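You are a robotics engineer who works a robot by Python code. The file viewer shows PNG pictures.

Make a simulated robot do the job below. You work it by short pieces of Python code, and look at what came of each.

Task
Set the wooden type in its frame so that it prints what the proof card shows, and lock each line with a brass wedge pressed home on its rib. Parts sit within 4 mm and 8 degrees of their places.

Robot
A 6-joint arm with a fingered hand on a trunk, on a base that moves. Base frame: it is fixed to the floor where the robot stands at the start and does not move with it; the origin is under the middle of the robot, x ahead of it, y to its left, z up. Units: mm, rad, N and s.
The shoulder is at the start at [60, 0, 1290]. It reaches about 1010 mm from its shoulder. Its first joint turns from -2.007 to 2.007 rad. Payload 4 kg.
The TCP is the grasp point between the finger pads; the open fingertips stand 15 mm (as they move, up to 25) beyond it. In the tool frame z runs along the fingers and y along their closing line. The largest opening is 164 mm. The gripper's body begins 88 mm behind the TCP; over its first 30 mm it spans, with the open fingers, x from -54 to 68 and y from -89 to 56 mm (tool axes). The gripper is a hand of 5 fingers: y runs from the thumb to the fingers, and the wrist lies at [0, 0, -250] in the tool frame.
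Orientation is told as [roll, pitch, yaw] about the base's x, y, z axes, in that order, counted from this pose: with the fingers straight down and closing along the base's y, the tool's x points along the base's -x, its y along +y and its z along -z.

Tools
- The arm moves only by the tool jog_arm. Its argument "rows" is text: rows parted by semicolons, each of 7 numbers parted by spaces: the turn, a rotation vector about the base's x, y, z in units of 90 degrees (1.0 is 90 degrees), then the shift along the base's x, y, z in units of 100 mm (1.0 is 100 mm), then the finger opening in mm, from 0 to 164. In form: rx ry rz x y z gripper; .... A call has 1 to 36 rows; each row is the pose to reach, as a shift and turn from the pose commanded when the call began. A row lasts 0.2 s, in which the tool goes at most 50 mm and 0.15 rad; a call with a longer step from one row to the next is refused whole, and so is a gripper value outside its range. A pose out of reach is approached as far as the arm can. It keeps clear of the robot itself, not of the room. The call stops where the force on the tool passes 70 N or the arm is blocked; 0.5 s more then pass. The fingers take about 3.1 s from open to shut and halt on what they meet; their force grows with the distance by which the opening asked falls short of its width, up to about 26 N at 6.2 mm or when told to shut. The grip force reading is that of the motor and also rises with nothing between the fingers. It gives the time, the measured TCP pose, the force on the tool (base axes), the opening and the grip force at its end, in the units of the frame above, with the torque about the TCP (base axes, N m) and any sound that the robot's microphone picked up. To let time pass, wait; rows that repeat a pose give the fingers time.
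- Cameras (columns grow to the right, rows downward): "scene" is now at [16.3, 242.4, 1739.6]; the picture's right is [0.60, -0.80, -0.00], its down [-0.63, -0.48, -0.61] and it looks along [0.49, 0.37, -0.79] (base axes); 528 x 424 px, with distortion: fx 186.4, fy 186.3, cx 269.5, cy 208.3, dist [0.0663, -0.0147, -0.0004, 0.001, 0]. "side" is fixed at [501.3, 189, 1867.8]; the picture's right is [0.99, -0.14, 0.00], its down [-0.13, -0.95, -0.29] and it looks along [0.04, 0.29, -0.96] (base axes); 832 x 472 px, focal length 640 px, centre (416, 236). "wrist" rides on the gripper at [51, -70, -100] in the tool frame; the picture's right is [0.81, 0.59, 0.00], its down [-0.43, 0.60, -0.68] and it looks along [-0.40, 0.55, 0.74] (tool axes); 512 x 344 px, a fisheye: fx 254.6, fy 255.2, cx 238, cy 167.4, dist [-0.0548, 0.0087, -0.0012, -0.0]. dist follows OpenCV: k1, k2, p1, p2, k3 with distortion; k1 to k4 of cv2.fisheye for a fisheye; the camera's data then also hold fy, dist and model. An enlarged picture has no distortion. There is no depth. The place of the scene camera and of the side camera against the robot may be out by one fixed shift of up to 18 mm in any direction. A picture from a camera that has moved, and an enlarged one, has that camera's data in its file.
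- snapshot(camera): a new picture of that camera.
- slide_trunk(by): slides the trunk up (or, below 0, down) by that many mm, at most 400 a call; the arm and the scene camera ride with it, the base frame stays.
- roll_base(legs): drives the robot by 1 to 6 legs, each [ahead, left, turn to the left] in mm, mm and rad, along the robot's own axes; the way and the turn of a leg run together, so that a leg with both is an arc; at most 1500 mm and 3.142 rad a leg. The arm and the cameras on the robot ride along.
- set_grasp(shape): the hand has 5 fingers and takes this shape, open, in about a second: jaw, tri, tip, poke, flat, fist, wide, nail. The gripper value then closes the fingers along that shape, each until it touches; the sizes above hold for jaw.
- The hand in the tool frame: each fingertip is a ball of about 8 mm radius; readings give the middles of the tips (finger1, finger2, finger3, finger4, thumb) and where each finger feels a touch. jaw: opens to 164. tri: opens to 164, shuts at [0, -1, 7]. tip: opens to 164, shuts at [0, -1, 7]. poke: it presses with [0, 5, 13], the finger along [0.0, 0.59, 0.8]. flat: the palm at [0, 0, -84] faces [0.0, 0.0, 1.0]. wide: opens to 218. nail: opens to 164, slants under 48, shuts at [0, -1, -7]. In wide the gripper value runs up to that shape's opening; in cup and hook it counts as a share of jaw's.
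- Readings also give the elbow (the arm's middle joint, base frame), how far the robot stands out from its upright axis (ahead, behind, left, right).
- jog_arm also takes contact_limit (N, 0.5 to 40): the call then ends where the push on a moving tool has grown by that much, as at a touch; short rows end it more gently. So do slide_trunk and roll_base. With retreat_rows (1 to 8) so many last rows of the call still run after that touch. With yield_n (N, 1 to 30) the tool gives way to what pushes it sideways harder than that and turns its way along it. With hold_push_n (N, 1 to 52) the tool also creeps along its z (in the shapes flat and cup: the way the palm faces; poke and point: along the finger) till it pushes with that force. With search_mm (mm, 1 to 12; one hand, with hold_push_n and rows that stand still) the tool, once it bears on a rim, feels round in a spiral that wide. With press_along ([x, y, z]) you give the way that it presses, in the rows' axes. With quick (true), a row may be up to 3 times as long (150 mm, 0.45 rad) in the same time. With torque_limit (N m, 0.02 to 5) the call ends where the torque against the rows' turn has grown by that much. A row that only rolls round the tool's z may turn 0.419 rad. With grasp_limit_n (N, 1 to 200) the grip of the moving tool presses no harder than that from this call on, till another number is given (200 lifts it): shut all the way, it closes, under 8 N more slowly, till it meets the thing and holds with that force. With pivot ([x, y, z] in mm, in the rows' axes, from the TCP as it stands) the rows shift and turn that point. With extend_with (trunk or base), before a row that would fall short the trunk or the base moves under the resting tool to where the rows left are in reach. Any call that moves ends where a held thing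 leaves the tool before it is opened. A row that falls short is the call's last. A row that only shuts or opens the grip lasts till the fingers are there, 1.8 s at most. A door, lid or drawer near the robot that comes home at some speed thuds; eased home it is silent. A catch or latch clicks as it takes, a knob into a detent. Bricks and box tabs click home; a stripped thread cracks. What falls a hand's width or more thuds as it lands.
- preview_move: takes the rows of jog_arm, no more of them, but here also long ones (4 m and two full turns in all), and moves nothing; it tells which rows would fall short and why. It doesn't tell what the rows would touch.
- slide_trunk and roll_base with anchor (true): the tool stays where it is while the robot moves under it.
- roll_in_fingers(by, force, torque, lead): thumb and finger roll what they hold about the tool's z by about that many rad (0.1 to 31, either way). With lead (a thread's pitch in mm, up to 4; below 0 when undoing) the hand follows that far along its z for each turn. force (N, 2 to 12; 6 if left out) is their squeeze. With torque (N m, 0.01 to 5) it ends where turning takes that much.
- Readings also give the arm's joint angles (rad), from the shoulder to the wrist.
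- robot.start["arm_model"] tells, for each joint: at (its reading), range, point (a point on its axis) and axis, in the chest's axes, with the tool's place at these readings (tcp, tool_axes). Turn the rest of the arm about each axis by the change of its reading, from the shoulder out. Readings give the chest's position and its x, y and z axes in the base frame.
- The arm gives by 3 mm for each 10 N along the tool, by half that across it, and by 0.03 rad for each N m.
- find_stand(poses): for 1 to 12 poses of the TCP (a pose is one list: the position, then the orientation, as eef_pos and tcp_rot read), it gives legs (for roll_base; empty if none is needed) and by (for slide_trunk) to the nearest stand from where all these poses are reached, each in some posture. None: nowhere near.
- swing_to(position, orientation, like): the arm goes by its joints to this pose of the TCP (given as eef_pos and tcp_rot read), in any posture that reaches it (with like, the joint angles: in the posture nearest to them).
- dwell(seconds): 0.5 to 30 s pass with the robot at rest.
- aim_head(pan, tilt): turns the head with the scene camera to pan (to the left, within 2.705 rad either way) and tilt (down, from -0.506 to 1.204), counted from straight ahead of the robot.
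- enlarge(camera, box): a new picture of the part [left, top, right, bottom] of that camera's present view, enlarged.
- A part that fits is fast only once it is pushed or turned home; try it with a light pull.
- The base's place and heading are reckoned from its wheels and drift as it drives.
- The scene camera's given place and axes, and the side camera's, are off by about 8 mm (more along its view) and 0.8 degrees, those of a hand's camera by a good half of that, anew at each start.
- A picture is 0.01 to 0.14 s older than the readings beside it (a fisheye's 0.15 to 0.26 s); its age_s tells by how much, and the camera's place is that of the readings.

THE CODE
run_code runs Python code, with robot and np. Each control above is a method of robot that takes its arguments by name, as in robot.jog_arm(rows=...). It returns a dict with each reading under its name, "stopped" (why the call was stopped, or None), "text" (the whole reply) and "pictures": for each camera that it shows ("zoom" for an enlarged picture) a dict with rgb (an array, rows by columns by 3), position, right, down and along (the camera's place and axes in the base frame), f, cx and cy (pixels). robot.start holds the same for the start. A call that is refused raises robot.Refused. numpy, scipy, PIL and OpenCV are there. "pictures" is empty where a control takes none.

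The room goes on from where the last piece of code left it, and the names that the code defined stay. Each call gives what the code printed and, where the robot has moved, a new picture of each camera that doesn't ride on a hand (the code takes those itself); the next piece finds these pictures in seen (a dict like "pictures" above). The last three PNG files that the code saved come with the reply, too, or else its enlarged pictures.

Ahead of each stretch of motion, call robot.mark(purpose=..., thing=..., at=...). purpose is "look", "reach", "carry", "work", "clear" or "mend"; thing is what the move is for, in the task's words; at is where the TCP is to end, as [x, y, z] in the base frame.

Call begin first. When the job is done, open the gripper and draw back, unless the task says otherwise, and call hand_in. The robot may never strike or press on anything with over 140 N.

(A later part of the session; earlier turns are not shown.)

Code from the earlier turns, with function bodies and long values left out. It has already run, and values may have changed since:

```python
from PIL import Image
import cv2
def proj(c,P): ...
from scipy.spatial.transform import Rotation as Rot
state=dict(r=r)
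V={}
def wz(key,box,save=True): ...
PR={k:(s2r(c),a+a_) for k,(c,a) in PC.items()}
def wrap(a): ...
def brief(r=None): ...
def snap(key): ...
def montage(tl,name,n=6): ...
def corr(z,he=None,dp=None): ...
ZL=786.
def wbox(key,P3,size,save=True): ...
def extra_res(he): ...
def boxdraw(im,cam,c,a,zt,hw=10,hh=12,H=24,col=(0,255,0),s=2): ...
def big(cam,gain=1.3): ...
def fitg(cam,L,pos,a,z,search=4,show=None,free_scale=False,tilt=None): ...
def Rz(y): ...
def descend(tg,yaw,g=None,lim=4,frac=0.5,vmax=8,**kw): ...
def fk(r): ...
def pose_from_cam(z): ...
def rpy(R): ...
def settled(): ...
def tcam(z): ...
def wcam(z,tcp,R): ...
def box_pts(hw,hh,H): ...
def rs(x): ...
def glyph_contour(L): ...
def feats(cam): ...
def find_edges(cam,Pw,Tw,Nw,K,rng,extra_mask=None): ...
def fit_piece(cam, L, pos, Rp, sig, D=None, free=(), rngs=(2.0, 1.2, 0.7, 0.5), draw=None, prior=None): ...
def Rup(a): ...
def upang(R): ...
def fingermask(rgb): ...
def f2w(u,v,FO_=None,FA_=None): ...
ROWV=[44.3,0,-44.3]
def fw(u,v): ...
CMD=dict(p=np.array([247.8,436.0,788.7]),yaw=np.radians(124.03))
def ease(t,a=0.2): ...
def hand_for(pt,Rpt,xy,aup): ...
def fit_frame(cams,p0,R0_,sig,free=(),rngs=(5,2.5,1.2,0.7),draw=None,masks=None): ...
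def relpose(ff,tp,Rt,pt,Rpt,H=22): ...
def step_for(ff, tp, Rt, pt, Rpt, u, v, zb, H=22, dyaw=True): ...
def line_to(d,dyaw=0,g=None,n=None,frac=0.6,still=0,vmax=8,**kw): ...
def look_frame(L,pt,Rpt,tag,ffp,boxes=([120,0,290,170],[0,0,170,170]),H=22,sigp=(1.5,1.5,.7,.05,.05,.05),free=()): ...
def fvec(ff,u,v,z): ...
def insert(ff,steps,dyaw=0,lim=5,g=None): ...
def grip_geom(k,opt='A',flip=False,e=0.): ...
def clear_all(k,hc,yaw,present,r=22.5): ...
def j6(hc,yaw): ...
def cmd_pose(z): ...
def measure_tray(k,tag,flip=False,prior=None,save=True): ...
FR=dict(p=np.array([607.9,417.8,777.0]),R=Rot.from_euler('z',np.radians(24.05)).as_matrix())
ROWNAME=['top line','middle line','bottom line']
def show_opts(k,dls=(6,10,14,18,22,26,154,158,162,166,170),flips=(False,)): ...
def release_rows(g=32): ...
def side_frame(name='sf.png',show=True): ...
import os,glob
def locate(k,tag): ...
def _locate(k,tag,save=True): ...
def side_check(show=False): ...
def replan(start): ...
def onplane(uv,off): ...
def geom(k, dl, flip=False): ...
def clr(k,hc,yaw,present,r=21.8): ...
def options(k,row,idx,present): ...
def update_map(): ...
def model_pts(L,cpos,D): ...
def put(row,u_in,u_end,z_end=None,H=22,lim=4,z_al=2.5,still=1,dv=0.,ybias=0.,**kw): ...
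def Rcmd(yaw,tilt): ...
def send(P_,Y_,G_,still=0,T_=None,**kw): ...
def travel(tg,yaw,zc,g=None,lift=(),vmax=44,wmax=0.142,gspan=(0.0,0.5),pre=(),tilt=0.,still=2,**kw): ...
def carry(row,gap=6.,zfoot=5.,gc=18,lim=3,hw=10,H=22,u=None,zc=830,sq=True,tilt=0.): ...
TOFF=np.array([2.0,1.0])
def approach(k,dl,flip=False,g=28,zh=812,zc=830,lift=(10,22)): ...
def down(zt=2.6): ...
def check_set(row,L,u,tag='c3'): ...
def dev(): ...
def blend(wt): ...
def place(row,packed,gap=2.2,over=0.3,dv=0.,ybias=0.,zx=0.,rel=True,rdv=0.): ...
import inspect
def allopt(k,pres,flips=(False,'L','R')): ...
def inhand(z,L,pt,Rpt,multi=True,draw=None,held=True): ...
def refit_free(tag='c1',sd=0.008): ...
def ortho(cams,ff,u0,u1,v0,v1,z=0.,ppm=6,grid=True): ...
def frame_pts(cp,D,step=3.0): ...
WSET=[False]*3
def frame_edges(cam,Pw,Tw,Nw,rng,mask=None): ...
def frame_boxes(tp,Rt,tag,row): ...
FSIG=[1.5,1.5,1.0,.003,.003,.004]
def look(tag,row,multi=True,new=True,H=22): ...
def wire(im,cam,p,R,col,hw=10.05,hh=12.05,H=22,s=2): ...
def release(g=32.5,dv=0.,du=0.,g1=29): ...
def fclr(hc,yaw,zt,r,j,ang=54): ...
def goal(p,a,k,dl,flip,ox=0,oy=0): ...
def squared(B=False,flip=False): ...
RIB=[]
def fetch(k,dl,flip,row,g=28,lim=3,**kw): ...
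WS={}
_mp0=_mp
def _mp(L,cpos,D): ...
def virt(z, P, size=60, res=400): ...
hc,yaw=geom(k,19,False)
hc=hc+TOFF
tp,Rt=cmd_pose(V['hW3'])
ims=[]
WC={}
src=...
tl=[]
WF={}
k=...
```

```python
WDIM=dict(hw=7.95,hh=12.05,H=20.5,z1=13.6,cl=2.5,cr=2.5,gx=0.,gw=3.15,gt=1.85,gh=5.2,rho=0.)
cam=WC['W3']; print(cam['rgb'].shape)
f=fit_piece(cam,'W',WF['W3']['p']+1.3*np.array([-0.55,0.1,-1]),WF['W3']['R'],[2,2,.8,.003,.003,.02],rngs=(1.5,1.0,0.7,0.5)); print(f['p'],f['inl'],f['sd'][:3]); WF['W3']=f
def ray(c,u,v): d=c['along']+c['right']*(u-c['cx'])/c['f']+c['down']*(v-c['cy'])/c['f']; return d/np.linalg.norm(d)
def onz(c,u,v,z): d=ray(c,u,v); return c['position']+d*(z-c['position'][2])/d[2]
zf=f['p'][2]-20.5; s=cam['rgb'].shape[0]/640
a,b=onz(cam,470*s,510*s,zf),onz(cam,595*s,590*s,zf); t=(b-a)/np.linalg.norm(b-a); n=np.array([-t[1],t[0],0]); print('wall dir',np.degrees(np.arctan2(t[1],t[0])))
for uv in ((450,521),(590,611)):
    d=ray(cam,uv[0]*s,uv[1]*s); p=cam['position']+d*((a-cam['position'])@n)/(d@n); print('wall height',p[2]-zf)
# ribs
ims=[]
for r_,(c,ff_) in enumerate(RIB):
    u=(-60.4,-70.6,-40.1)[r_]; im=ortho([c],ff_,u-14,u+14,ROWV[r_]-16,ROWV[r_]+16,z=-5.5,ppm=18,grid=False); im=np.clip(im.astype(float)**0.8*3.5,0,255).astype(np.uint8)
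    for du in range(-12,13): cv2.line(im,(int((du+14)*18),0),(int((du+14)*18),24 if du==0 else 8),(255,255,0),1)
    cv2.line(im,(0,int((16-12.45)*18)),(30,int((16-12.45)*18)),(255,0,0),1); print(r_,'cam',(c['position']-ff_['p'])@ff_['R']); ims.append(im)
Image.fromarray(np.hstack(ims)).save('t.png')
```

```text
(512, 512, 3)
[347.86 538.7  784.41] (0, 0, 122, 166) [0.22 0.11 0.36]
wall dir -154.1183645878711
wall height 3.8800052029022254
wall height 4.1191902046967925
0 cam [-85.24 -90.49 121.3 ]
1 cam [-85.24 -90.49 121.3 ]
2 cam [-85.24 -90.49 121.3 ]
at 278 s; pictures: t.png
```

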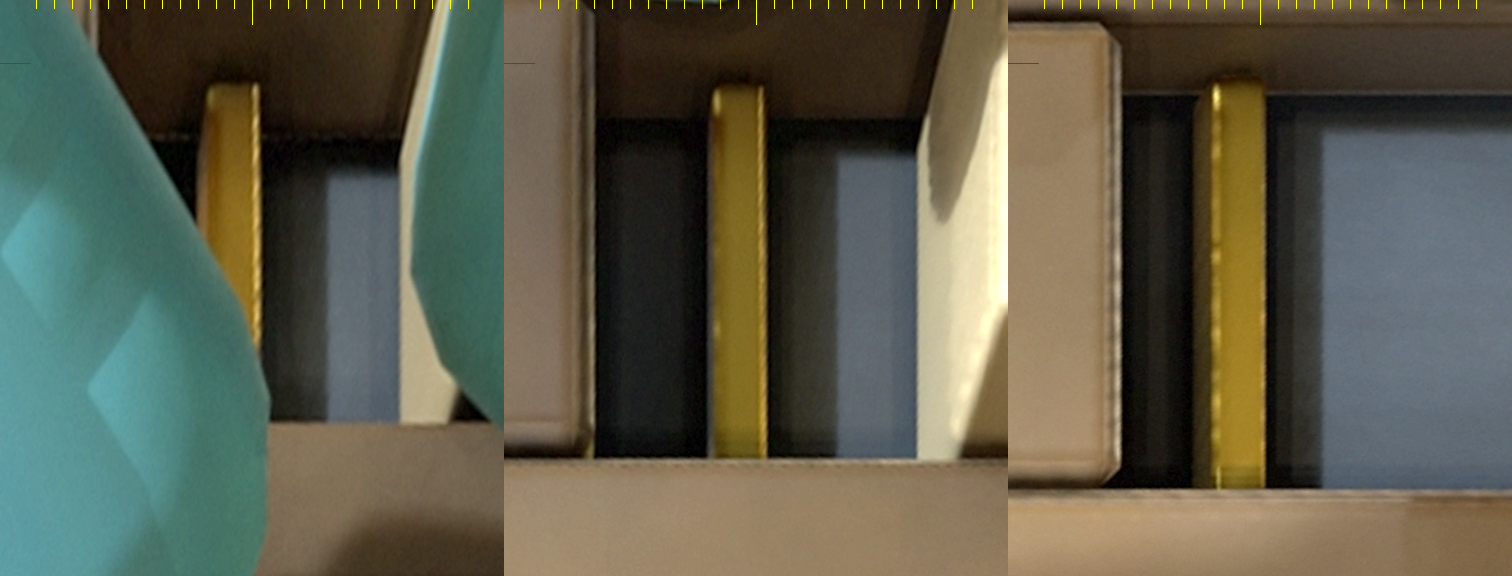

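```python
RIBU=[-61.2,-71.4,-40.9]; WH=20.5; ZW=783.6
def wfit(tag,p,a,multi=False,size=96):
    snap(tag); os.remove(tag+'.png'); state['snap']=tag; tp,Rt=cmd_pose(V[tag]); uv=proj(wcam(V[tag],tp,Rt),p-[0,0,8])[0]
    z=wz(tag+'p',[uv[0]-size/2,uv[1]-size/2,uv[0]+size/2,uv[1]+size/2],False); cam=wcam(z,tp,Rt); best=None
    for off in ([[x,y,0] for x in (-2,0,2,4) for y in (-2,0,2,4)] if multi else [[0,0,0],[1.5,0,0],[-1.5,0,0],[0,1.5,0],[0,-1.5,0]]):
        t2=[]; f=fit_piece(cam,'W',p+off,Rup(a),[3,3,0.7,.003,.003,.02],rngs=(2.5,1.5,1.0,0.6),draw=t2)
        if best is None or f['inl'][2]>best[0]['inl'][2]: best=(f,t2[0])
    f=best[0]; Image.fromarray(best[1]).save('fit_w.png'); f['pt']=(f['p']-tp)@Rt
    print('   wedge at',f['p'],'d',f['p']-p,'da %.1f'%np.degrees(wrap(upang(f['R'])-a)),f['inl'],'in tool',f['pt']); return f
def wdown(f,zt=3.2):
    k,dl,flip=state['pick']; p=f['p'].copy(); p[:2]=0.7*p[:2]+0.3*(PR[k][0]+TOFF+[0.6,0]); hc,yaw=goal(p,upang(f['R']),k,dl,flip)
    r=line_to(np.array([*hc,p[2]+zt])-CMD['p'],wrap(yaw-CMD['yaw']),frac=0.4,contact_limit=4,still=1); brief(r)
    f2=wfit('g'+k,p,upang(f['R'])); pt=f2['pt']
    return r['stopped'] is None and f2['inl'][2]>70 and pt[2]<4.7 and np.linalg.norm(pt[:2]-[-5.3,-1.5])<2.8
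def wcarry(row,lim=4,tilt=4):
    state['pt'],state['Rpt']=squared(); state['pt']=state['pt']+[0,0,0.9]
    carry(row,gap=0.,lim=lim,tilt=tilt,hw=8,H=WH,u=RIBU[row]-0.5,sq=False,zfoot=5.); look('c1',row,H=WH); os.remove('c1.png'); print(dev())
for k in ('W1','W2','W3'):
    f=fit_piece(WS[k],'W',[*PR[k][0],ZL-4],Rup(PR[k][1]),[2,2,.01,.001,.001,.05]); PR[k]=(f['p'][:2],upang(f['R'])); print(PR[k])
FR['p']=np.array([612.0,419.5,778.3])
if wdown(WF['W3']): wcarry(1)
```

```text
(array([242.5 , 481.99]), np.float64(-2.628504025289883))
(array([287.63, 511.97]), np.float64(-2.802883307187521))
(array([343.93, 537.89]), np.float64(2.991414085676106))
t 279.3 pos [344.4, 532.9, 787.4] rot [-0.002, 0.003, 1.743] yawdeg 99.87 F [0.5, 0.1, 2.0] w 28.4 gf 0.1 J6 -1.374 stop None
    fingertips: [[108.7, -36.1, -7.0], [13.6, 19.0, 6.8], [-12.6, 17.6, 6.9], [-112.7, -37.5, -11.4], [-0.2, -23.2, 7.0]] | touch: [-, -, [-14.5, 15.0, 16.5], -, [-2.1, -23.7, 16.4]] | joints allow a turn about the tool's z of: [4.363, -1.571]
   wedge at [347.96 536.34 785.71] d [ 0.5  -2.42  1.3 ] da 0.2 (0, 0, 115, 166) in tool [-2.87 -1.78  1.9 ]
rows 14 turn -56 J6 -0.69
t 282.6 pos [538.8, 386.6, 807.1] rot [-0.026, -0.063, 0.764] yawdeg 43.77 F [0.0, 0.0, -0.3] w 23.8 gf 4.1 J6 -0.333 stop None
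    mean force: [0.03, 0.22, -1.09] | fingertips: [[105.0, -34.2, -3.7], [9.6, 12.6, 4.5], [-11.3, 15.9, 5.8], [-97.1, -31.1, 0.4], [-0.3, -19.5, 6.2]] | touch: [-, -, [-9.3, 10.3, 6.6], -, [-2.2, -13.6, 6.1]] | joints allow a turn about the tool's z of: [3.316, -2.618]
   frame [611.98 419.23 777.19] 24.32 172 39 sd [0.05 0.1  0.2 ]
   in hand [-2.34 -0.75  1.47] (0, 0, 78, 166) | top [-76.31  -0.03  27.71] foot [-73.79  -0.02   7.37] yaw 1.51 tilt [-7.02 -0.03]
   touch [[2.9, 12.7, -5.3], [3.6, -12.3, -4.9]]
[-0.13 -0.24 -1.11]
at 283 s; pictures: scene, side, fit_w.png, fit_c1.png
```

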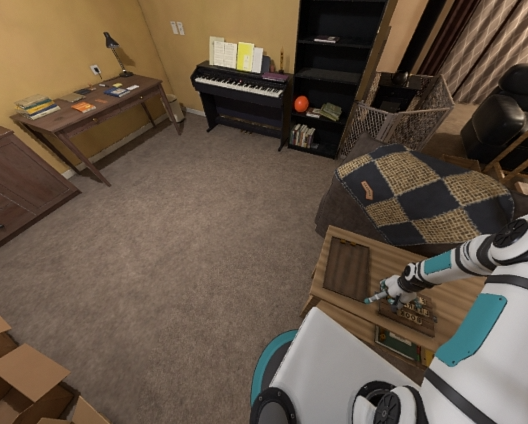

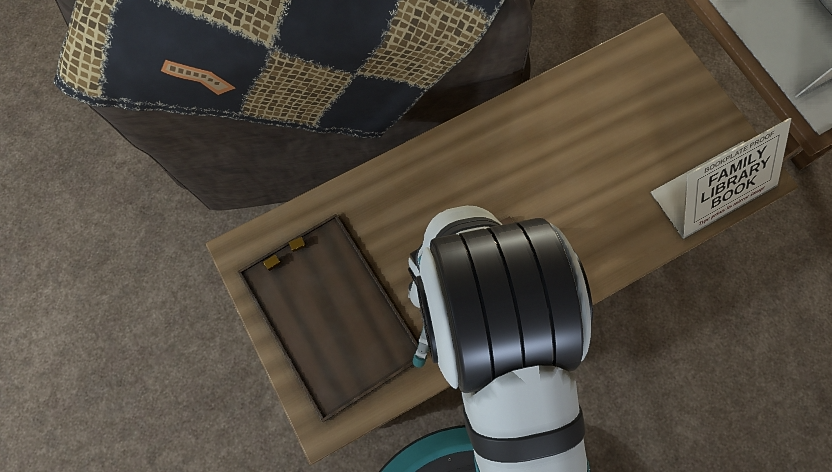

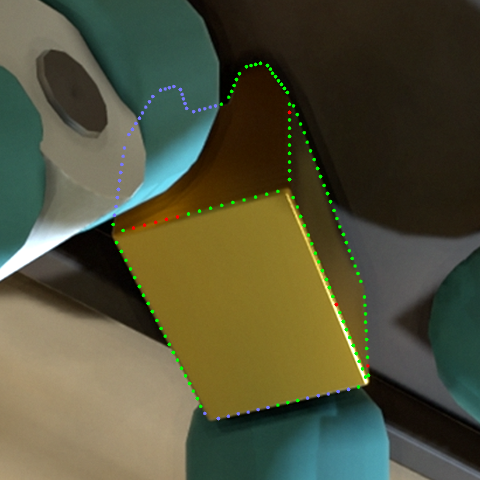

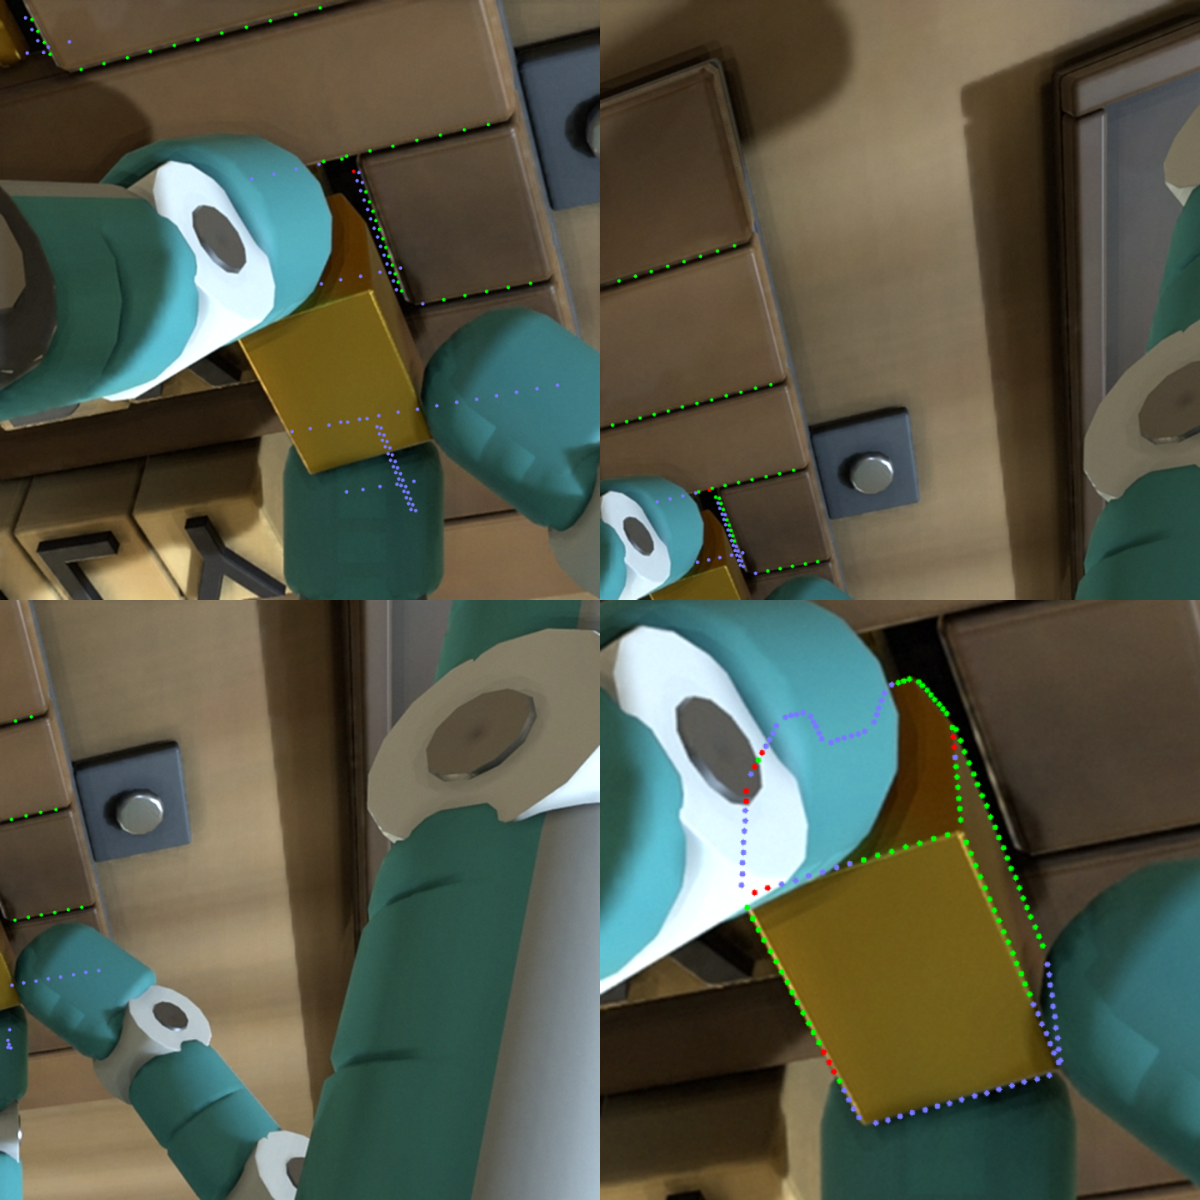

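```python
def wput(row,du=0.6,dv=0.,wt=0.5,ztcp=17.3):
    blend(wt); pt=state['pt']; u=RIBU[row]+du; z_end=max(-8.5,ztcp-pt[2]-WH+0.15)
    ff,tp,Rt,pt,Rpt=[state[k] for k in ('ff','tp','Rt','pt','Rpt')]; v=ROWV[row]+dv; P_=[];Y_=[]
    d_al,dyw=step_for(ff,tp,Rt,pt,Rpt,u-0.3,v,3.0,WH); n=max(1,int(np.ceil(max(abs(dyw)/0.1,np.linalg.norm(d_al)/3.5))))
    for i in range(1,n+1): P_.append(CMD['p']+d_al*i/n); Y_.append(CMD['yaw']+dyw*i/n)
    for z in (0.8,-1.5,(z_end-1.5)/2-0.5,z_end): P_.append(CMD['p']+step_for(ff,tp,Rt,pt,Rpt,u,v,z,WH)[0]); Y_.append(CMD['yaw']+dyw)
    r=send(P_,Y_,[state['g']]*len(P_),contact_limit=4,still=2); brief(r); print('   force in frame axes',np.array(r['force'])@ff['R'])
    WSET[row]=True; look('c2',row,multi=False,H=WH); os.remove('c2.png'); print('   deviation',dev()); return r
r=wput(1)
```

```text
t 284.4 pos [541.1, 387.1, 795.9] rot [-0.029, -0.062, 0.74] yawdeg 42.40 F [-0.1, 0.0, -0.6] w 23.3 gf 4.8 J6 -0.298 stop None
    mean force: [0.52, -0.05, -0.53] | fingertips: [[105.0, -34.2, -3.7], [9.6, 12.6, 4.5], [-11.3, 15.9, 5.8], [-98.0, -31.6, 0.1], [-0.3, -19.5, 6.2]] | touch: [-, -, [-9.0, 9.4, 6.2], -, [-2.4, -12.8, 5.8]] | joints allow a turn about the tool's z of: [3.316, -2.793]
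   force in frame axes [-0.09  0.04 -0.6 ]
   frame [611.7  419.1  777.96] 24.27 109 18 sd [0.11 0.16 0.3 ]
   in hand [-2.24 -0.88  1.19] (0, 0, 74, 166) | top [-73.03  -0.05  15.83] foot [-70.38  -0.05  -4.49] yaw 0.16 tilt [-7.41  0.01]
   touch [[3.0, 11.8, -5.3], [3.5, -11.3, -4.8]]
   deviation [-0.43 -0.24 -0.34]
at 284 s; pictures: scene, side, fit_c2.png
```

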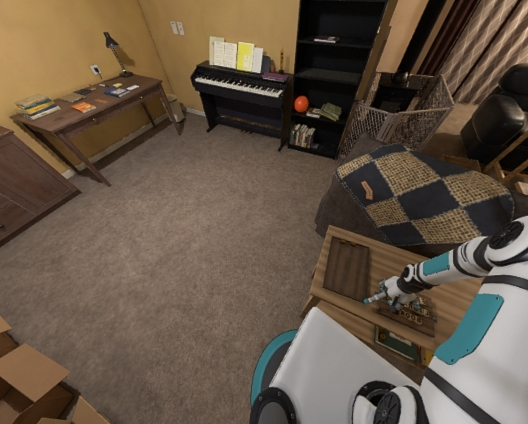

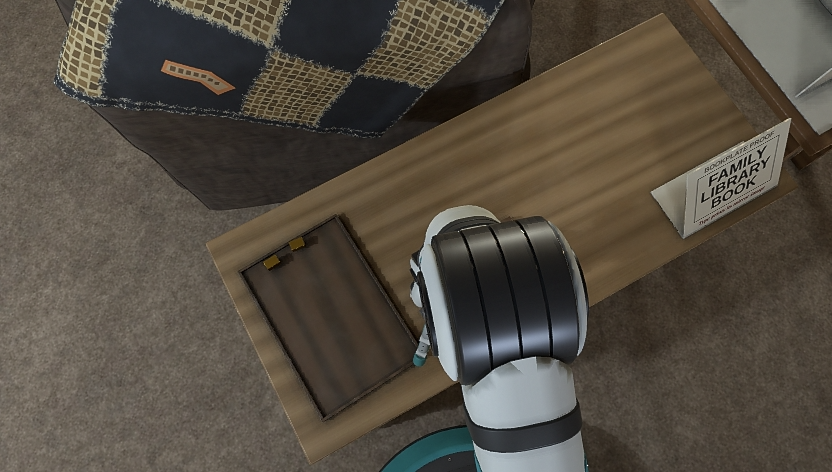

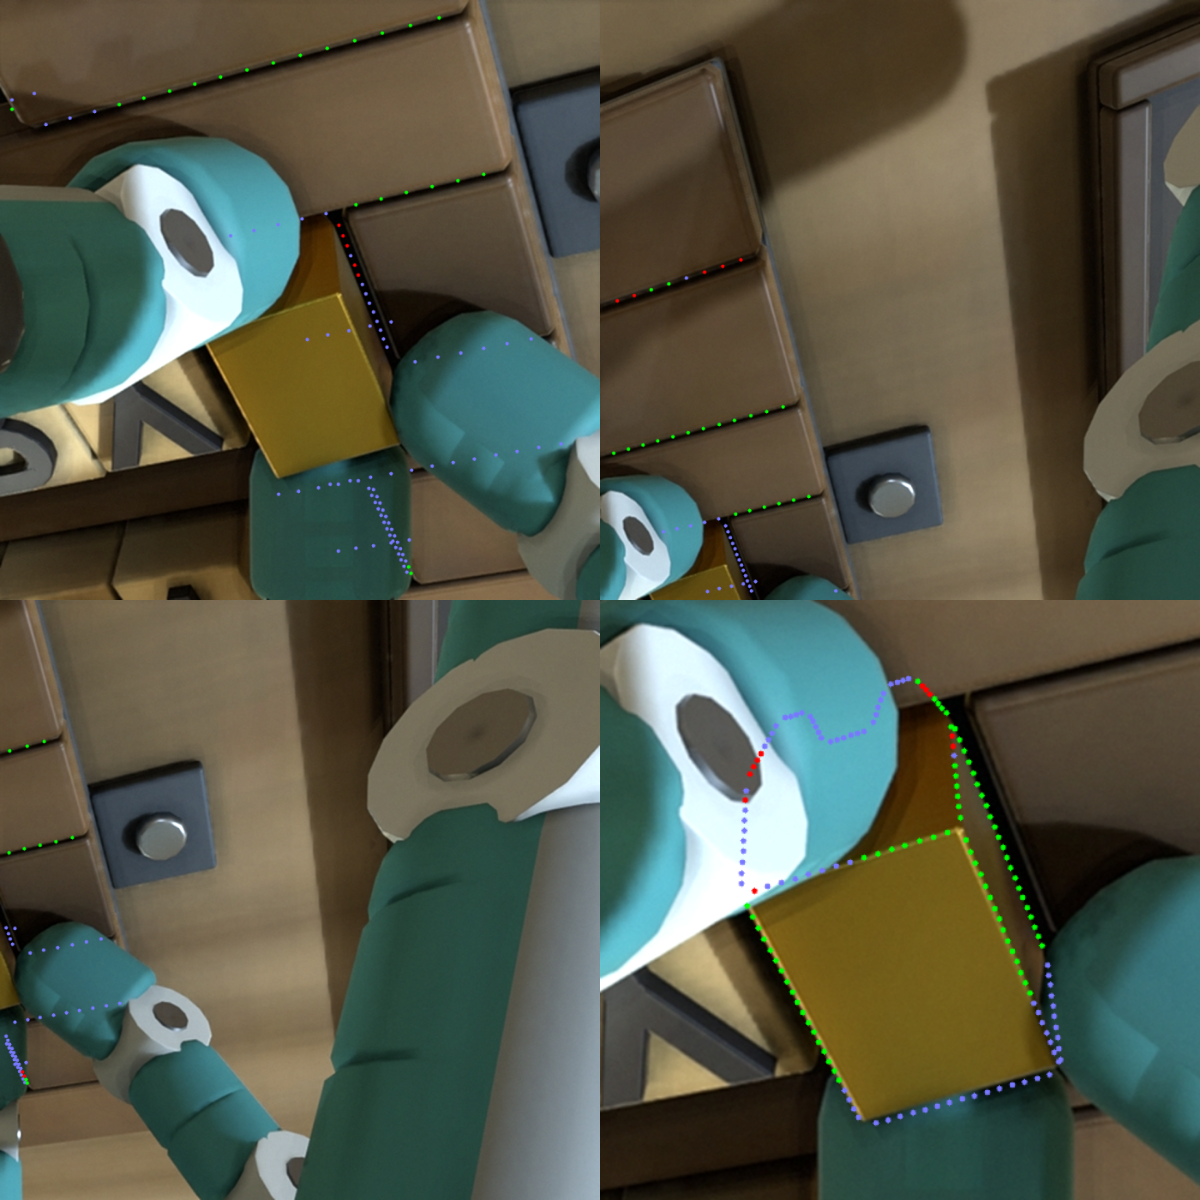

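```python
def check_w(row,tag='c3',show=True):
    snap(tag); os.remove(tag+'.png'); state['snap']=tag; tp,Rt=cmd_pose(V[tag]); u=RIBU[row]; w=FR['p']+FR['R']@[u,ROWV[row],12]; wbox(tag+'p',w-[0,0,6],110,False)
    ks=[tag+'p']+frame_boxes(tp,Rt,tag,row); cams=[wcam(V[q],tp,Rt) for q in ks]
    ff=fit_frame(cams,FR['p'],FR['R'],FSIG,rngs=(3,2,1.0,0.6)); best=None
    for du,z,ty in [(a,b,c) for a in (0,1.2,-1.2) for b in (10.7,12.5,14.2) for c in (0,-0.1)]:
        t2=[]; f=fit_piece(cams[0],'W',ff['p']+ff['R']@[u+du,ROWV[row],z],ff['R']@Rot.from_euler('y',ty).as_matrix(),[2,2,2.5,.06,.1,.03],draw=t2,prior=lambda p,R:np.array([(((p-R[:,2]*16-ff['p'])@ff['R'])[1]-ROWV[row])/0.25]))
        if best is None or f['inl'][2]>best[0]: best=(f['inl'][2],f,t2)
    f=best[1]; q=(f['p']-ff['p'])@ff['R']; Rr=ff['R'].T@f['R']
    if show: montage([cv2.resize(best[2][0],(640,640)),cv2.resize(np.clip(cams[0]['rgb'].astype(float)**0.8*3.6,0,255).astype(np.uint8),(640,640))],'fit_'+tag+'.png',2)
    print('   wedge',q,'yaw %.1f'%np.degrees(wrap(upang(Rr)-np.pi/2)),'tilt',np.degrees(Rr[:2,2]),f['inl'],'frame dev',(ff['p']-FR['p'])@FR['R']); state['ffw']=ff; state['cams']=cams; return q
print(release()); q=check_w(1)
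```

```text
t 286.1 pos [539.7, 386.6, 801.1] rot [-0.027, -0.064, 0.738] yawdeg 42.28 F [-0.9, 0.7, -0.2] w 32.6 gf 0.1 J6 -0.302 stop None
    fingertips: [[110.9, -36.1, -8.9], [13.8, 18.6, 6.5], [-14.1, 19.9, 6.4], [-111.2, -35.7, -10.1], [-0.2, -24.2, 6.1]] | joints allow a turn about the tool's z of: [3.316, -2.793]
   free: True
True
   wedge [-68.87  -0.08  14.46] yaw 0.2 tilt [2.56 0.18] (0, 0, 108, 166) frame dev [0.49 0.34 0.37]
at 286 s; pictures: scene, side, fit_c3.png
```

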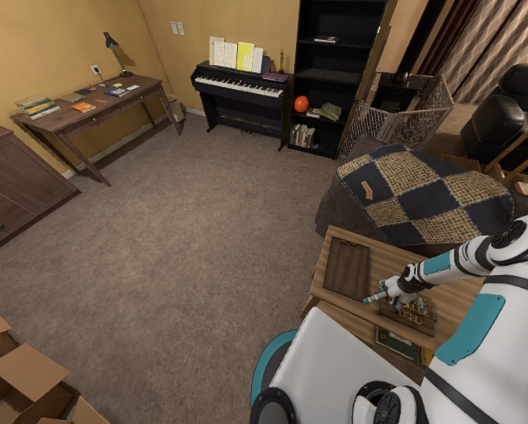

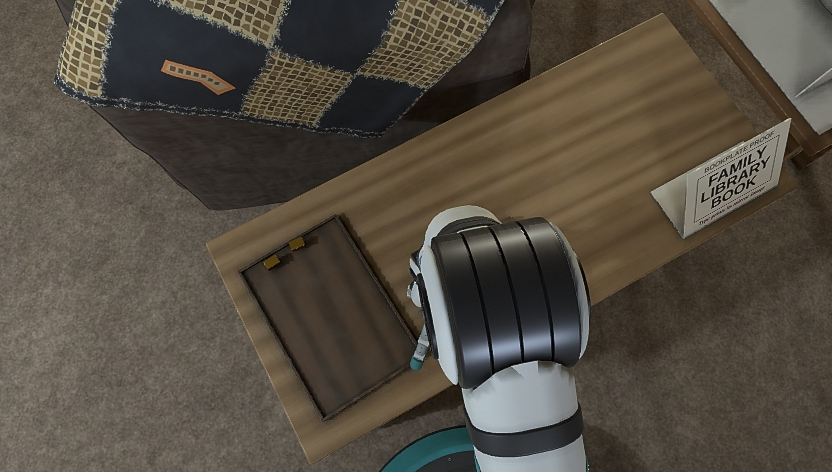

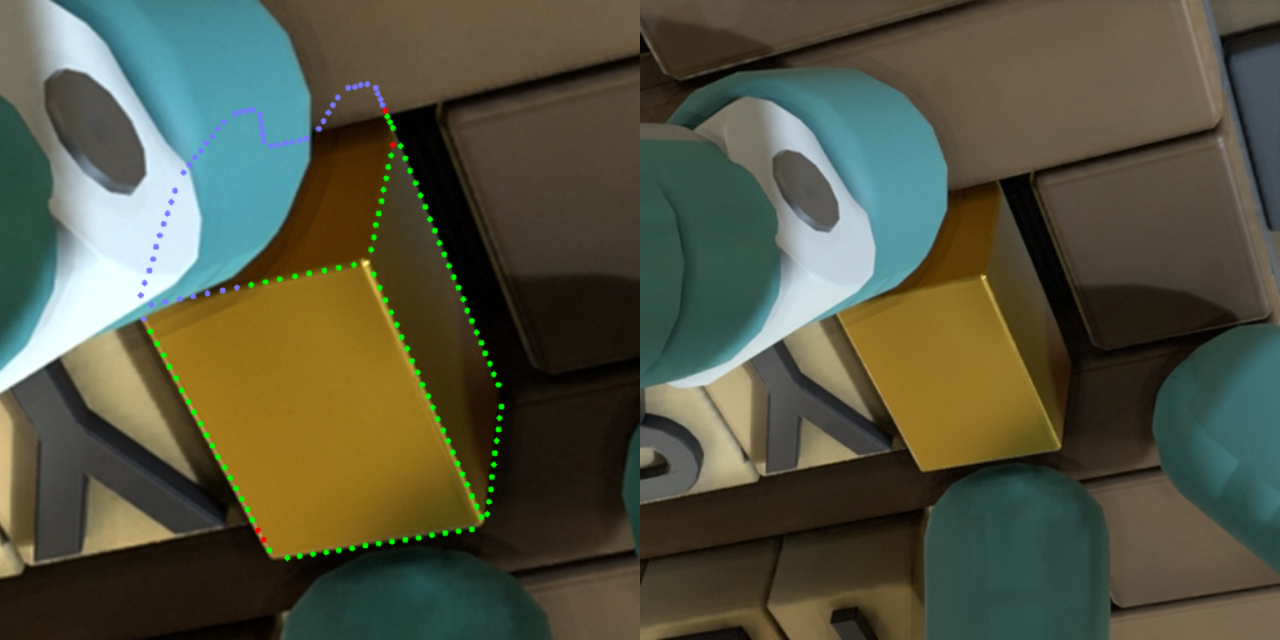

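```python
ff=state['ffw']; tp,Rt=cmd_pose(V['c3']); t=(tp-ff['p'])@ff['R']; mid=(tp+Rt@np.array([-6.2,-1.3,6.8])-ff['p'])@ff['R']; print('tcp',t,'pinch middle',mid)
d=fvec(ff,-69.0-mid[0],0-mid[1],18.4-t[2]); p0=CMD['p'].copy(); p1=p0+d
robot.mark(purpose='mend',thing='brass wedge, off its rib',at=(p1+fvec(ff,-1.7,0,-1.5)).tolist())
r=send([p0+d*[1,1,0.5],p1,p1,p1+[0,0,1.3]],[CMD['yaw']]*4,[29,29,18,18],grasp_limit_n=4,still=2,contact_limit=4); brief(r)
state['pt'],state['Rpt']=(ff['p']+ff['R']@[-68.9,0,14.5+1.3]-(tp+d+[0,0,1.3]))@Rt,Rt.T@ff['R']@Rot.from_euler('y',0.04).as_matrix()
look('c1',1,H=WH); os.remove('c1.png'); print(dev())
```

```text
tcp [-76.45  -0.75  22.11] pinch middle [-69.69  -0.1   15.76]
t 288.3 pos [541.6, 387.6, 797.9] rot [-0.028, -0.063, 0.742] yawdeg 42.51 F [-0.7, 0.0, 0.0] w 21.7 gf 4.1 J6 -0.302 stop None
    mean force: [0.12, 0.2, -0.22] | fingertips: [[98.1, -32.0, 0.7], [8.0, 10.9, 4.4], [-11.4, 15.6, 6.5], [-101.2, -32.4, 0.0], [-0.1, -19.5, 5.5]] | touch: [-, -, [-9.2, 10.0, 7.2], -, [-2.1, -13.1, 5.8]] | joints allow a turn about the tool's z of: [3.316, -2.793]
   frame [611.88 419.48 778.81] 24.27 143 30 sd [0.09 0.14 0.25]
   in hand [-5.33 -1.83  4.63] (0, 0, 79, 166) | top [-69.22  -0.21  15.26] foot [-69.99  -0.19  -5.22] yaw 0.23 tilt [ 2.15 -0.06]
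   touch [[0.4, 12.4, -2.6], [0.5, -11.7, -1.1]]
[-0.12  0.03  0.51]
at 288 s; pictures: scene, side, fit_c1.png
```

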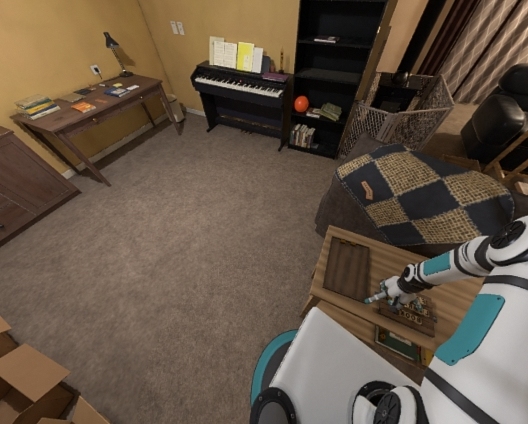

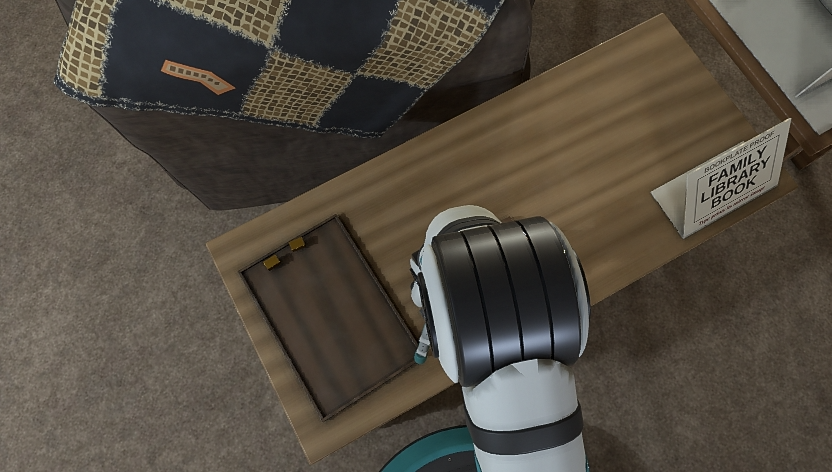

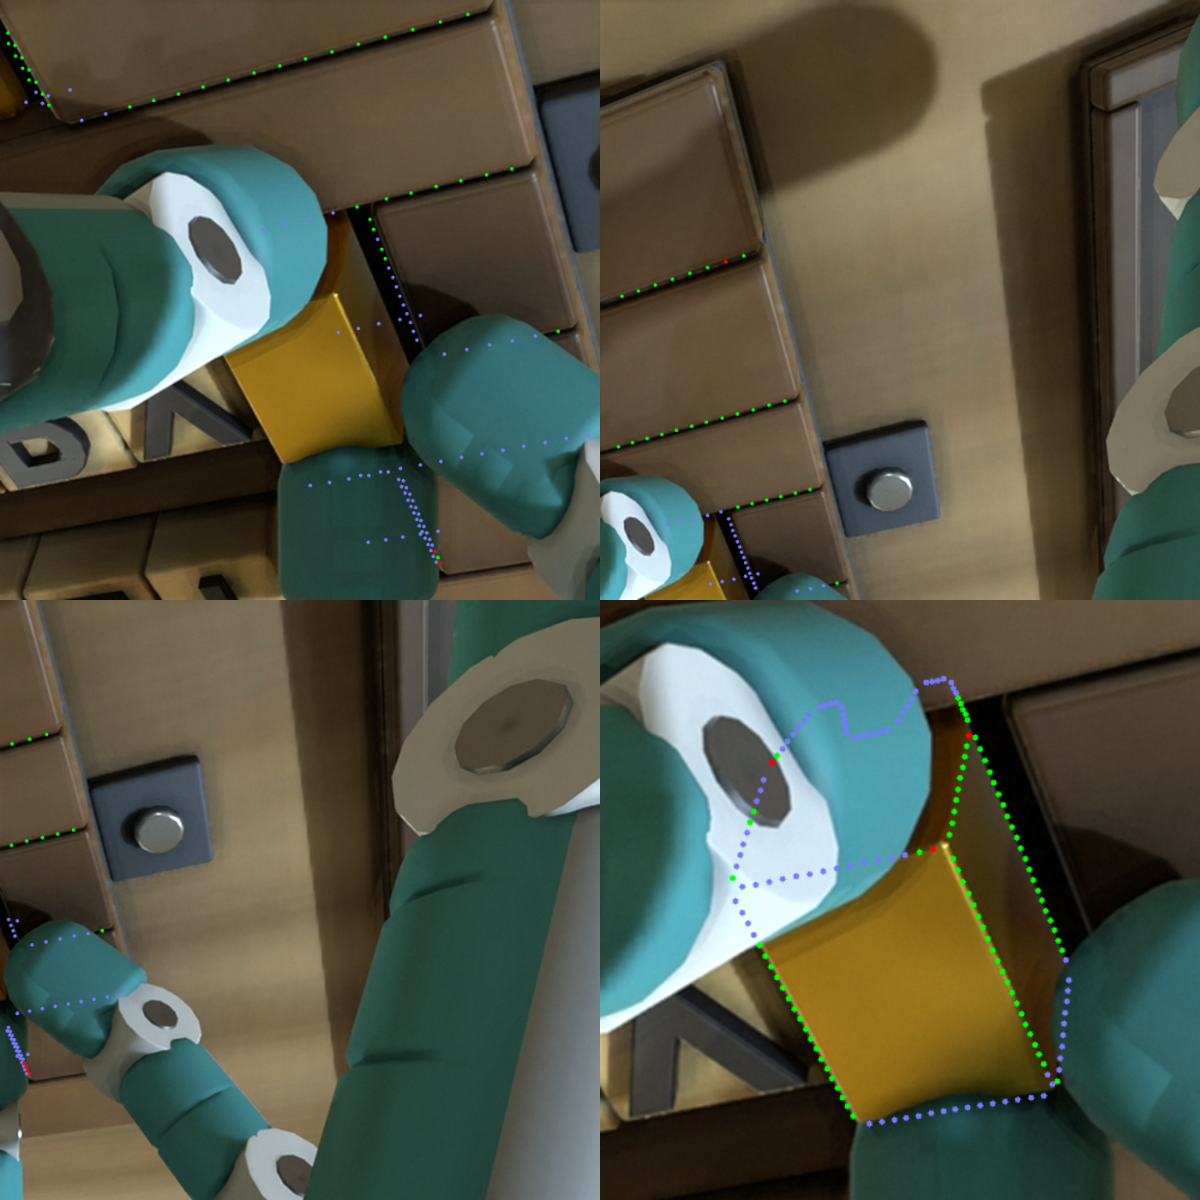

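```python
ff=state['ff']; p0=CMD['p'].copy(); du=RIBU[1]-state['bot'][0]
P_=[p0+fvec(ff,du,0.1,0),p0+fvec(ff,du,0.1,-1.2),p0+fvec(ff,du,0.1,-2.6)]
r=send(P_,[CMD['yaw']]*3,[18]*3,contact_limit=2.5,still=2); brief(r)
look('c2',1,multi=False,H=WH); os.remove('c2.png'); print(dev())
```

```text
t 289.4 pos [539.9, 386.9, 796.2] rot [-0.028, -0.063, 0.742] yawdeg 42.51 F [-0.2, -0.7, -0.4] w 21.8 gf 4.1 J6 -0.298 stop None
    mean force: [0.41, -0.32, 0.49] | fingertips: [[97.6, -32.5, -0.4], [8.0, 10.9, 4.4], [-11.4, 15.6, 6.5], [-98.6, -31.7, -0.7], [0.2, -18.0, 6.1]] | touch: [-, -, [-9.1, 10.6, 7.1], -, [-2.3, -11.6, 5.6]] | joints allow a turn about the tool's z of: [3.316, -2.793]
   frame [611.15 419.06 778.14] 24.17 117 20 sd [0.11 0.16 0.28]
   in hand [-5.66 -1.35  5.12] (0, 0, 74, 166) | top [-69.57   0.39  13.01] foot [-70.57   0.31  -7.47] yaw 0.11 tilt [2.81 0.22]
   touch [[-0.2, 12.4, -2.0], [0.0, -10.8, -0.5]]
[-0.95 -0.06 -0.16]
at 289 s; pictures: scene, side, fit_c2.png
```

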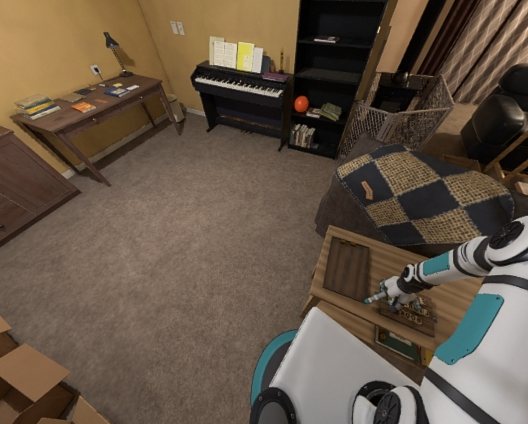

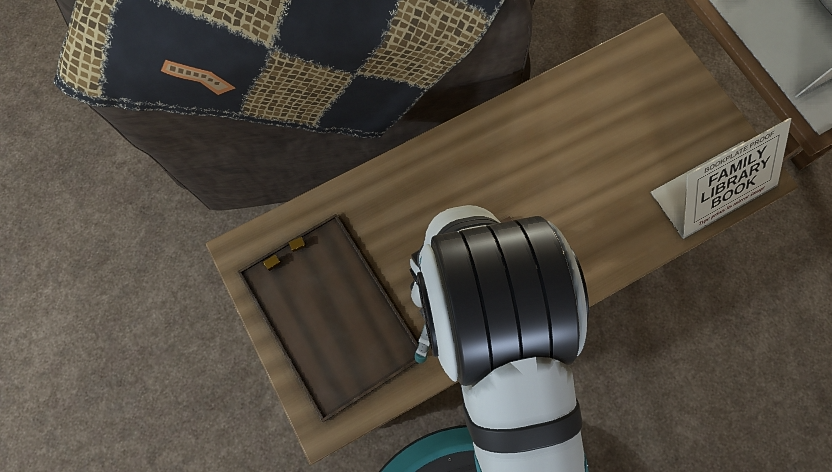

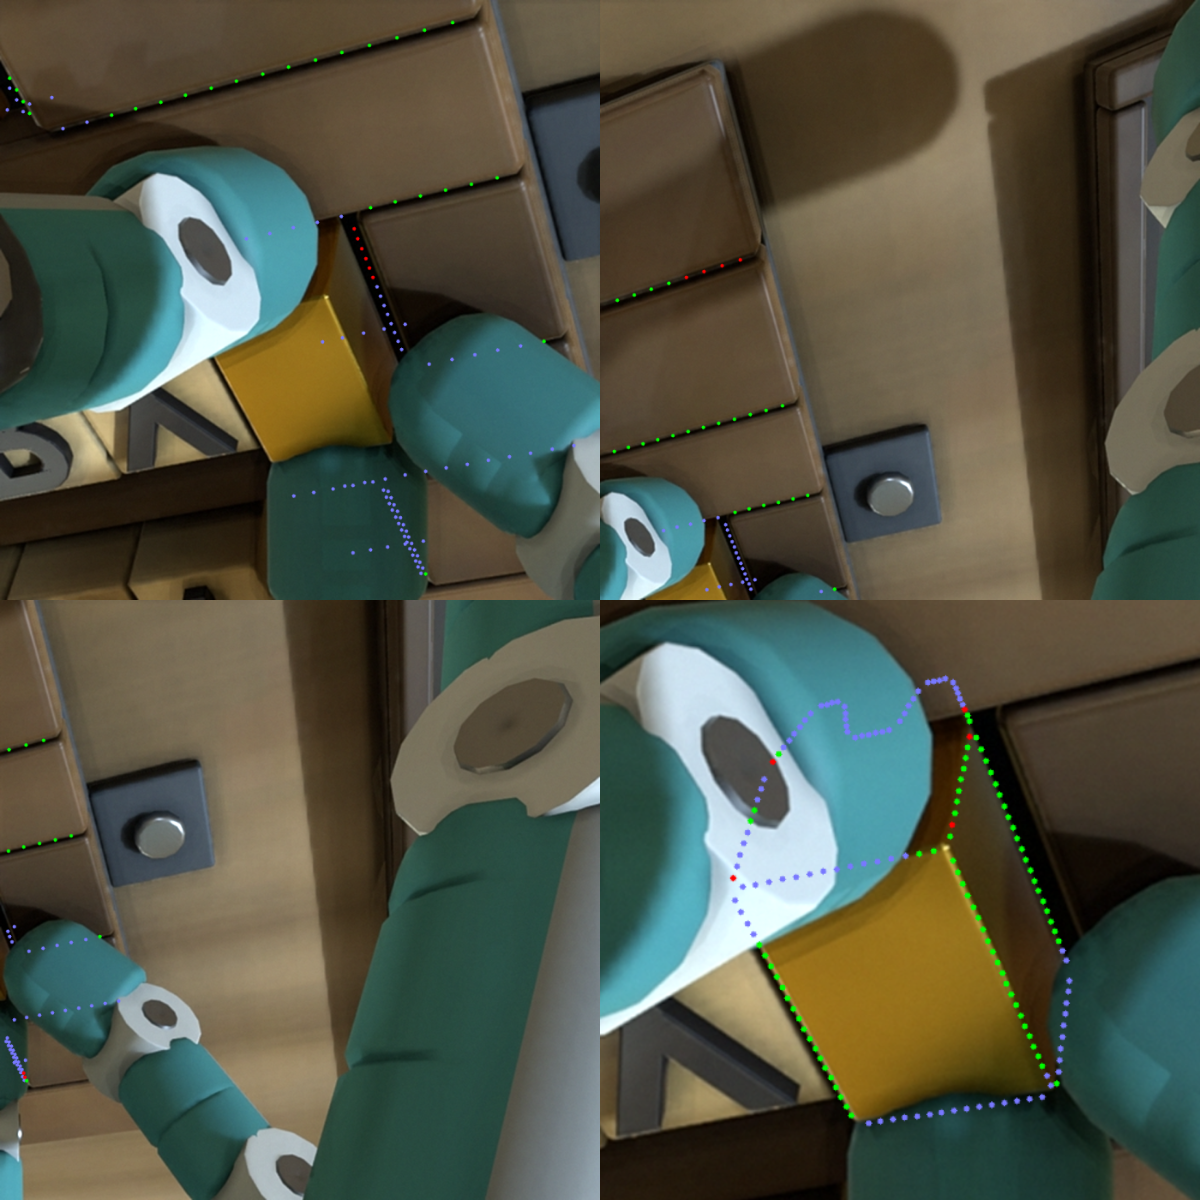

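```python
print(release()); q=check_w(1)
```

```text
t 291.3 pos [540.5, 387.7, 803.8] rot [-0.024, -0.064, 0.741] yawdeg 42.46 F [-0.1, 1.4, 0.1] w 31.8 gf 0.1 J6 -0.309 stop None
    fingertips: [[108.9, -34.7, -7.3], [13.6, 18.8, 7.3], [-14.4, 19.9, 7.6], [-113.0, -36.9, -10.5], [-0.4, -24.9, 6.2]] | joints allow a turn about the tool's z of: [3.316, -2.618]
   free: True
True
   wedge [-71.02  -0.16  10.93] yaw 0.3 tilt [-0.02 -0.12] (0, 0, 105, 166) frame dev [-1.   -0.32 -0.02]
at 291 s; pictures: scene, side, fit_c3.png
```

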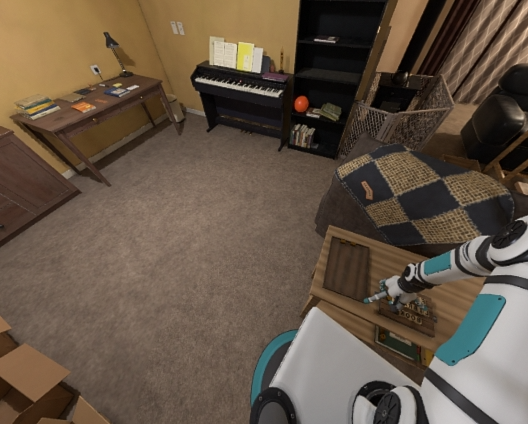

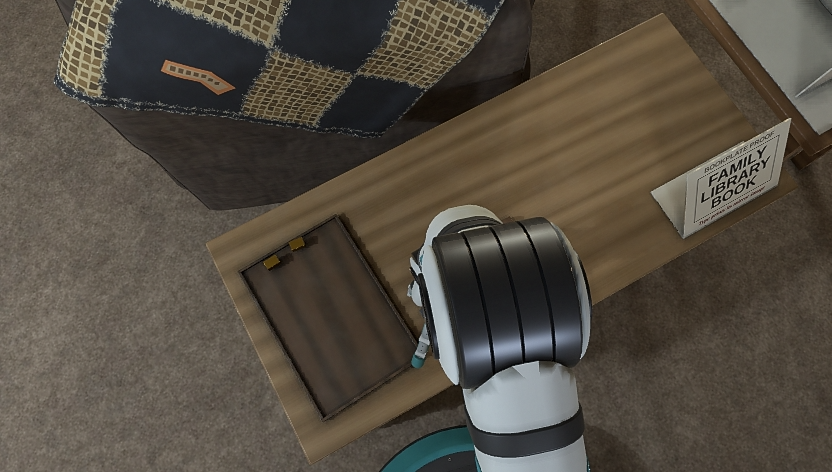

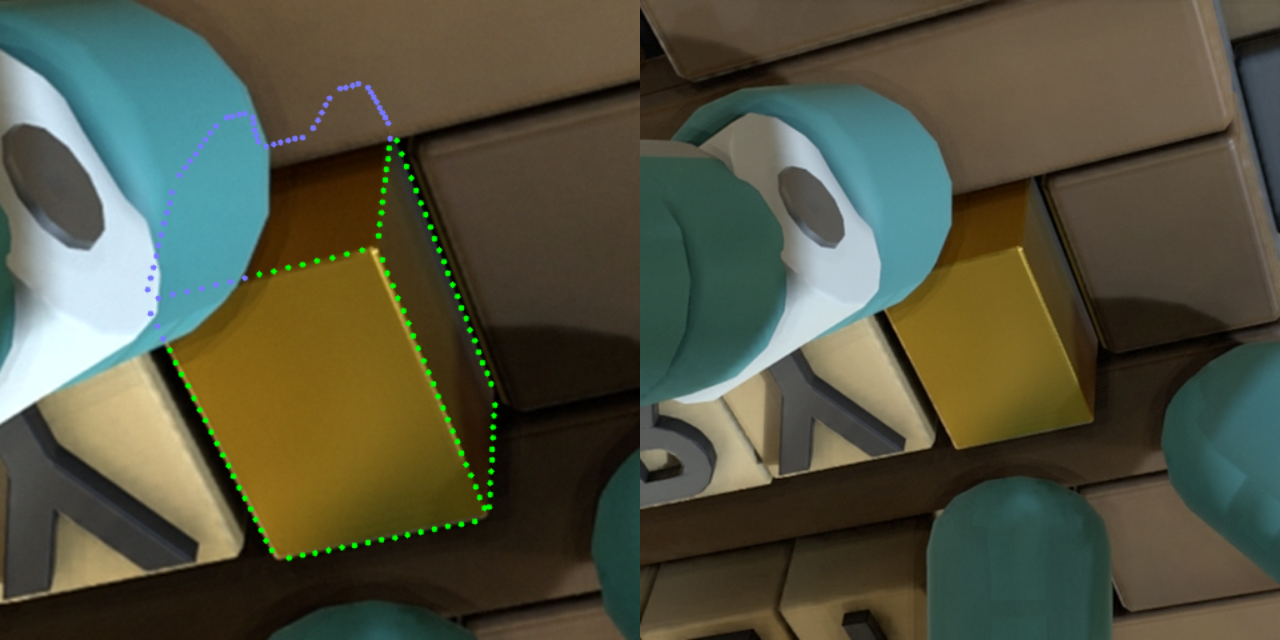

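```python
def press(row,q,finger=4,F=16,depth=9.):
    ff=state['ffw']; tp,Rt=cmd_pose(V['c3']); tip=np.array({4:[-0.3,-24.2,6.7],2:[-14.3,19.8,6.7]}[finger]); t=(tp+Rt@tip-ff['p'])@ff['R']; p0=CMD['p'].copy()
    zc=q[2]+8.9; d=np.array([q[0]-t[0],ROWV[row]-t[1],0]); up=max(zc+4.5-t[2],0); dz=zc-t[2]
    P_=[p0+fvec(ff,*(d*0.05+[0,0,up*0.85])),p0+fvec(ff,*(d*0.45+[0,0,up])),p0+fvec(ff,*(d*0.88+[0,0,up-0.7])),p0+fvec(ff,*(d+[0,0,dz+1.5]))]
    pc=p0+fvec(ff,*(d+[0,0,dz])); P_+=[pc-[0,0,s] for s in np.arange(0.5,depth+0.1,1.5)]
    robot.mark(purpose='work',thing='press the brass wedge home on the rib of the '+ROWNAME[row],at=pc.tolist())
    r=send(P_,[CMD['yaw']]*len(P_),[32.5]*len(P_),contact_limit=F); brief(r); print('   contact at',pc,'cmd',CMD['p']); state['pc']=pc; return r
r=press(1,q); print(r['text']); q2=check_w(1,'c4')
```

```text
t 294.4 pos [528.4, 406.0, 803.9] rot [-0.034, -0.061, 0.738] yawdeg 42.28 F [-0.6, -0.1, 3.0] w 31.0 gf 0.1 J6 -0.351 stop stopped in row 10: the force on the tool changed by as much as was asked; the commanded pose now lies on the row's line, as far along as the tool got
    fingertips: [[108.7, -35.2, -7.6], [13.6, 18.8, 7.3], [-14.4, 19.9, 7.6], [-111.7, -37.2, -10.1], [-0.1, -23.5, 6.5]] | touch: [-, -, -, -, [5.7, -25.9, 16.1]] | joints allow a turn about the tool's z of: [3.316, -2.618] | heard: snap | stopped in row 10: the force on the tool changed by as much as was asked; the commanded pose now lies on the row's line, as far along as the tool got
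   contact at [529.51 407.4  804.18] cmd [529.51 407.4  796.93]
t: 294.4
eef_pos: [528.4, 406.0, 803.9]
tcp_rot: [-0.034, -0.061, 0.738]
force: [-0.6, -0.1, 3.0]
wrist_torque: [-0.07, -0.05, 0.0]
width: 31.0
gripper_force: 0.1
shape: tip
fingertips: [[108.7, -35.2, -7.6], [13.6, 18.8, 7.3], [-14.4, 19.9, 7.6], [-111.7, -37.2, -10.1], [-0.1, -23.5, 6.5]]
touch: [-, -, -, -, [5.7, -25.9, 16.1]]
joint angles: [0.054, 1.042, 0.0, 1.831, -0.26, 0.269, -0.351]
elbow: [530.4, 259.4, 1434.2]
joints allow a turn about the tool's z of: [3.316, -2.618]
trunk travel left (down, up): [-818.0, 172.0]
robot x, y, heading: [588.8, -121.3, 1.758]
stands out: [598.0, 346.0, 308.0, 308.0]
chest position: [587.2, -121.8, 1289.0]
chest axes: [[-0.1905, 0.9817, -0.0016], [-0.9817, -0.1905, -0.0008], [-0.0011, 0.0014, 1.0]]
head pan, tilt: [0.646, 0.911]
heard: snap
stopped in row 10: the force on the tool changed by as much as was asked; the commanded pose now lies on the row's line, as far along as the tool got
   wedge [-74.8    0.28  16.39] yaw 2.2 tilt [-1.37  1.07] (0, 0, 53, 166) frame dev [ 5.18 -0.17 -5.89]
at 294 s; pictures: scene, side, fit_c4.png
```

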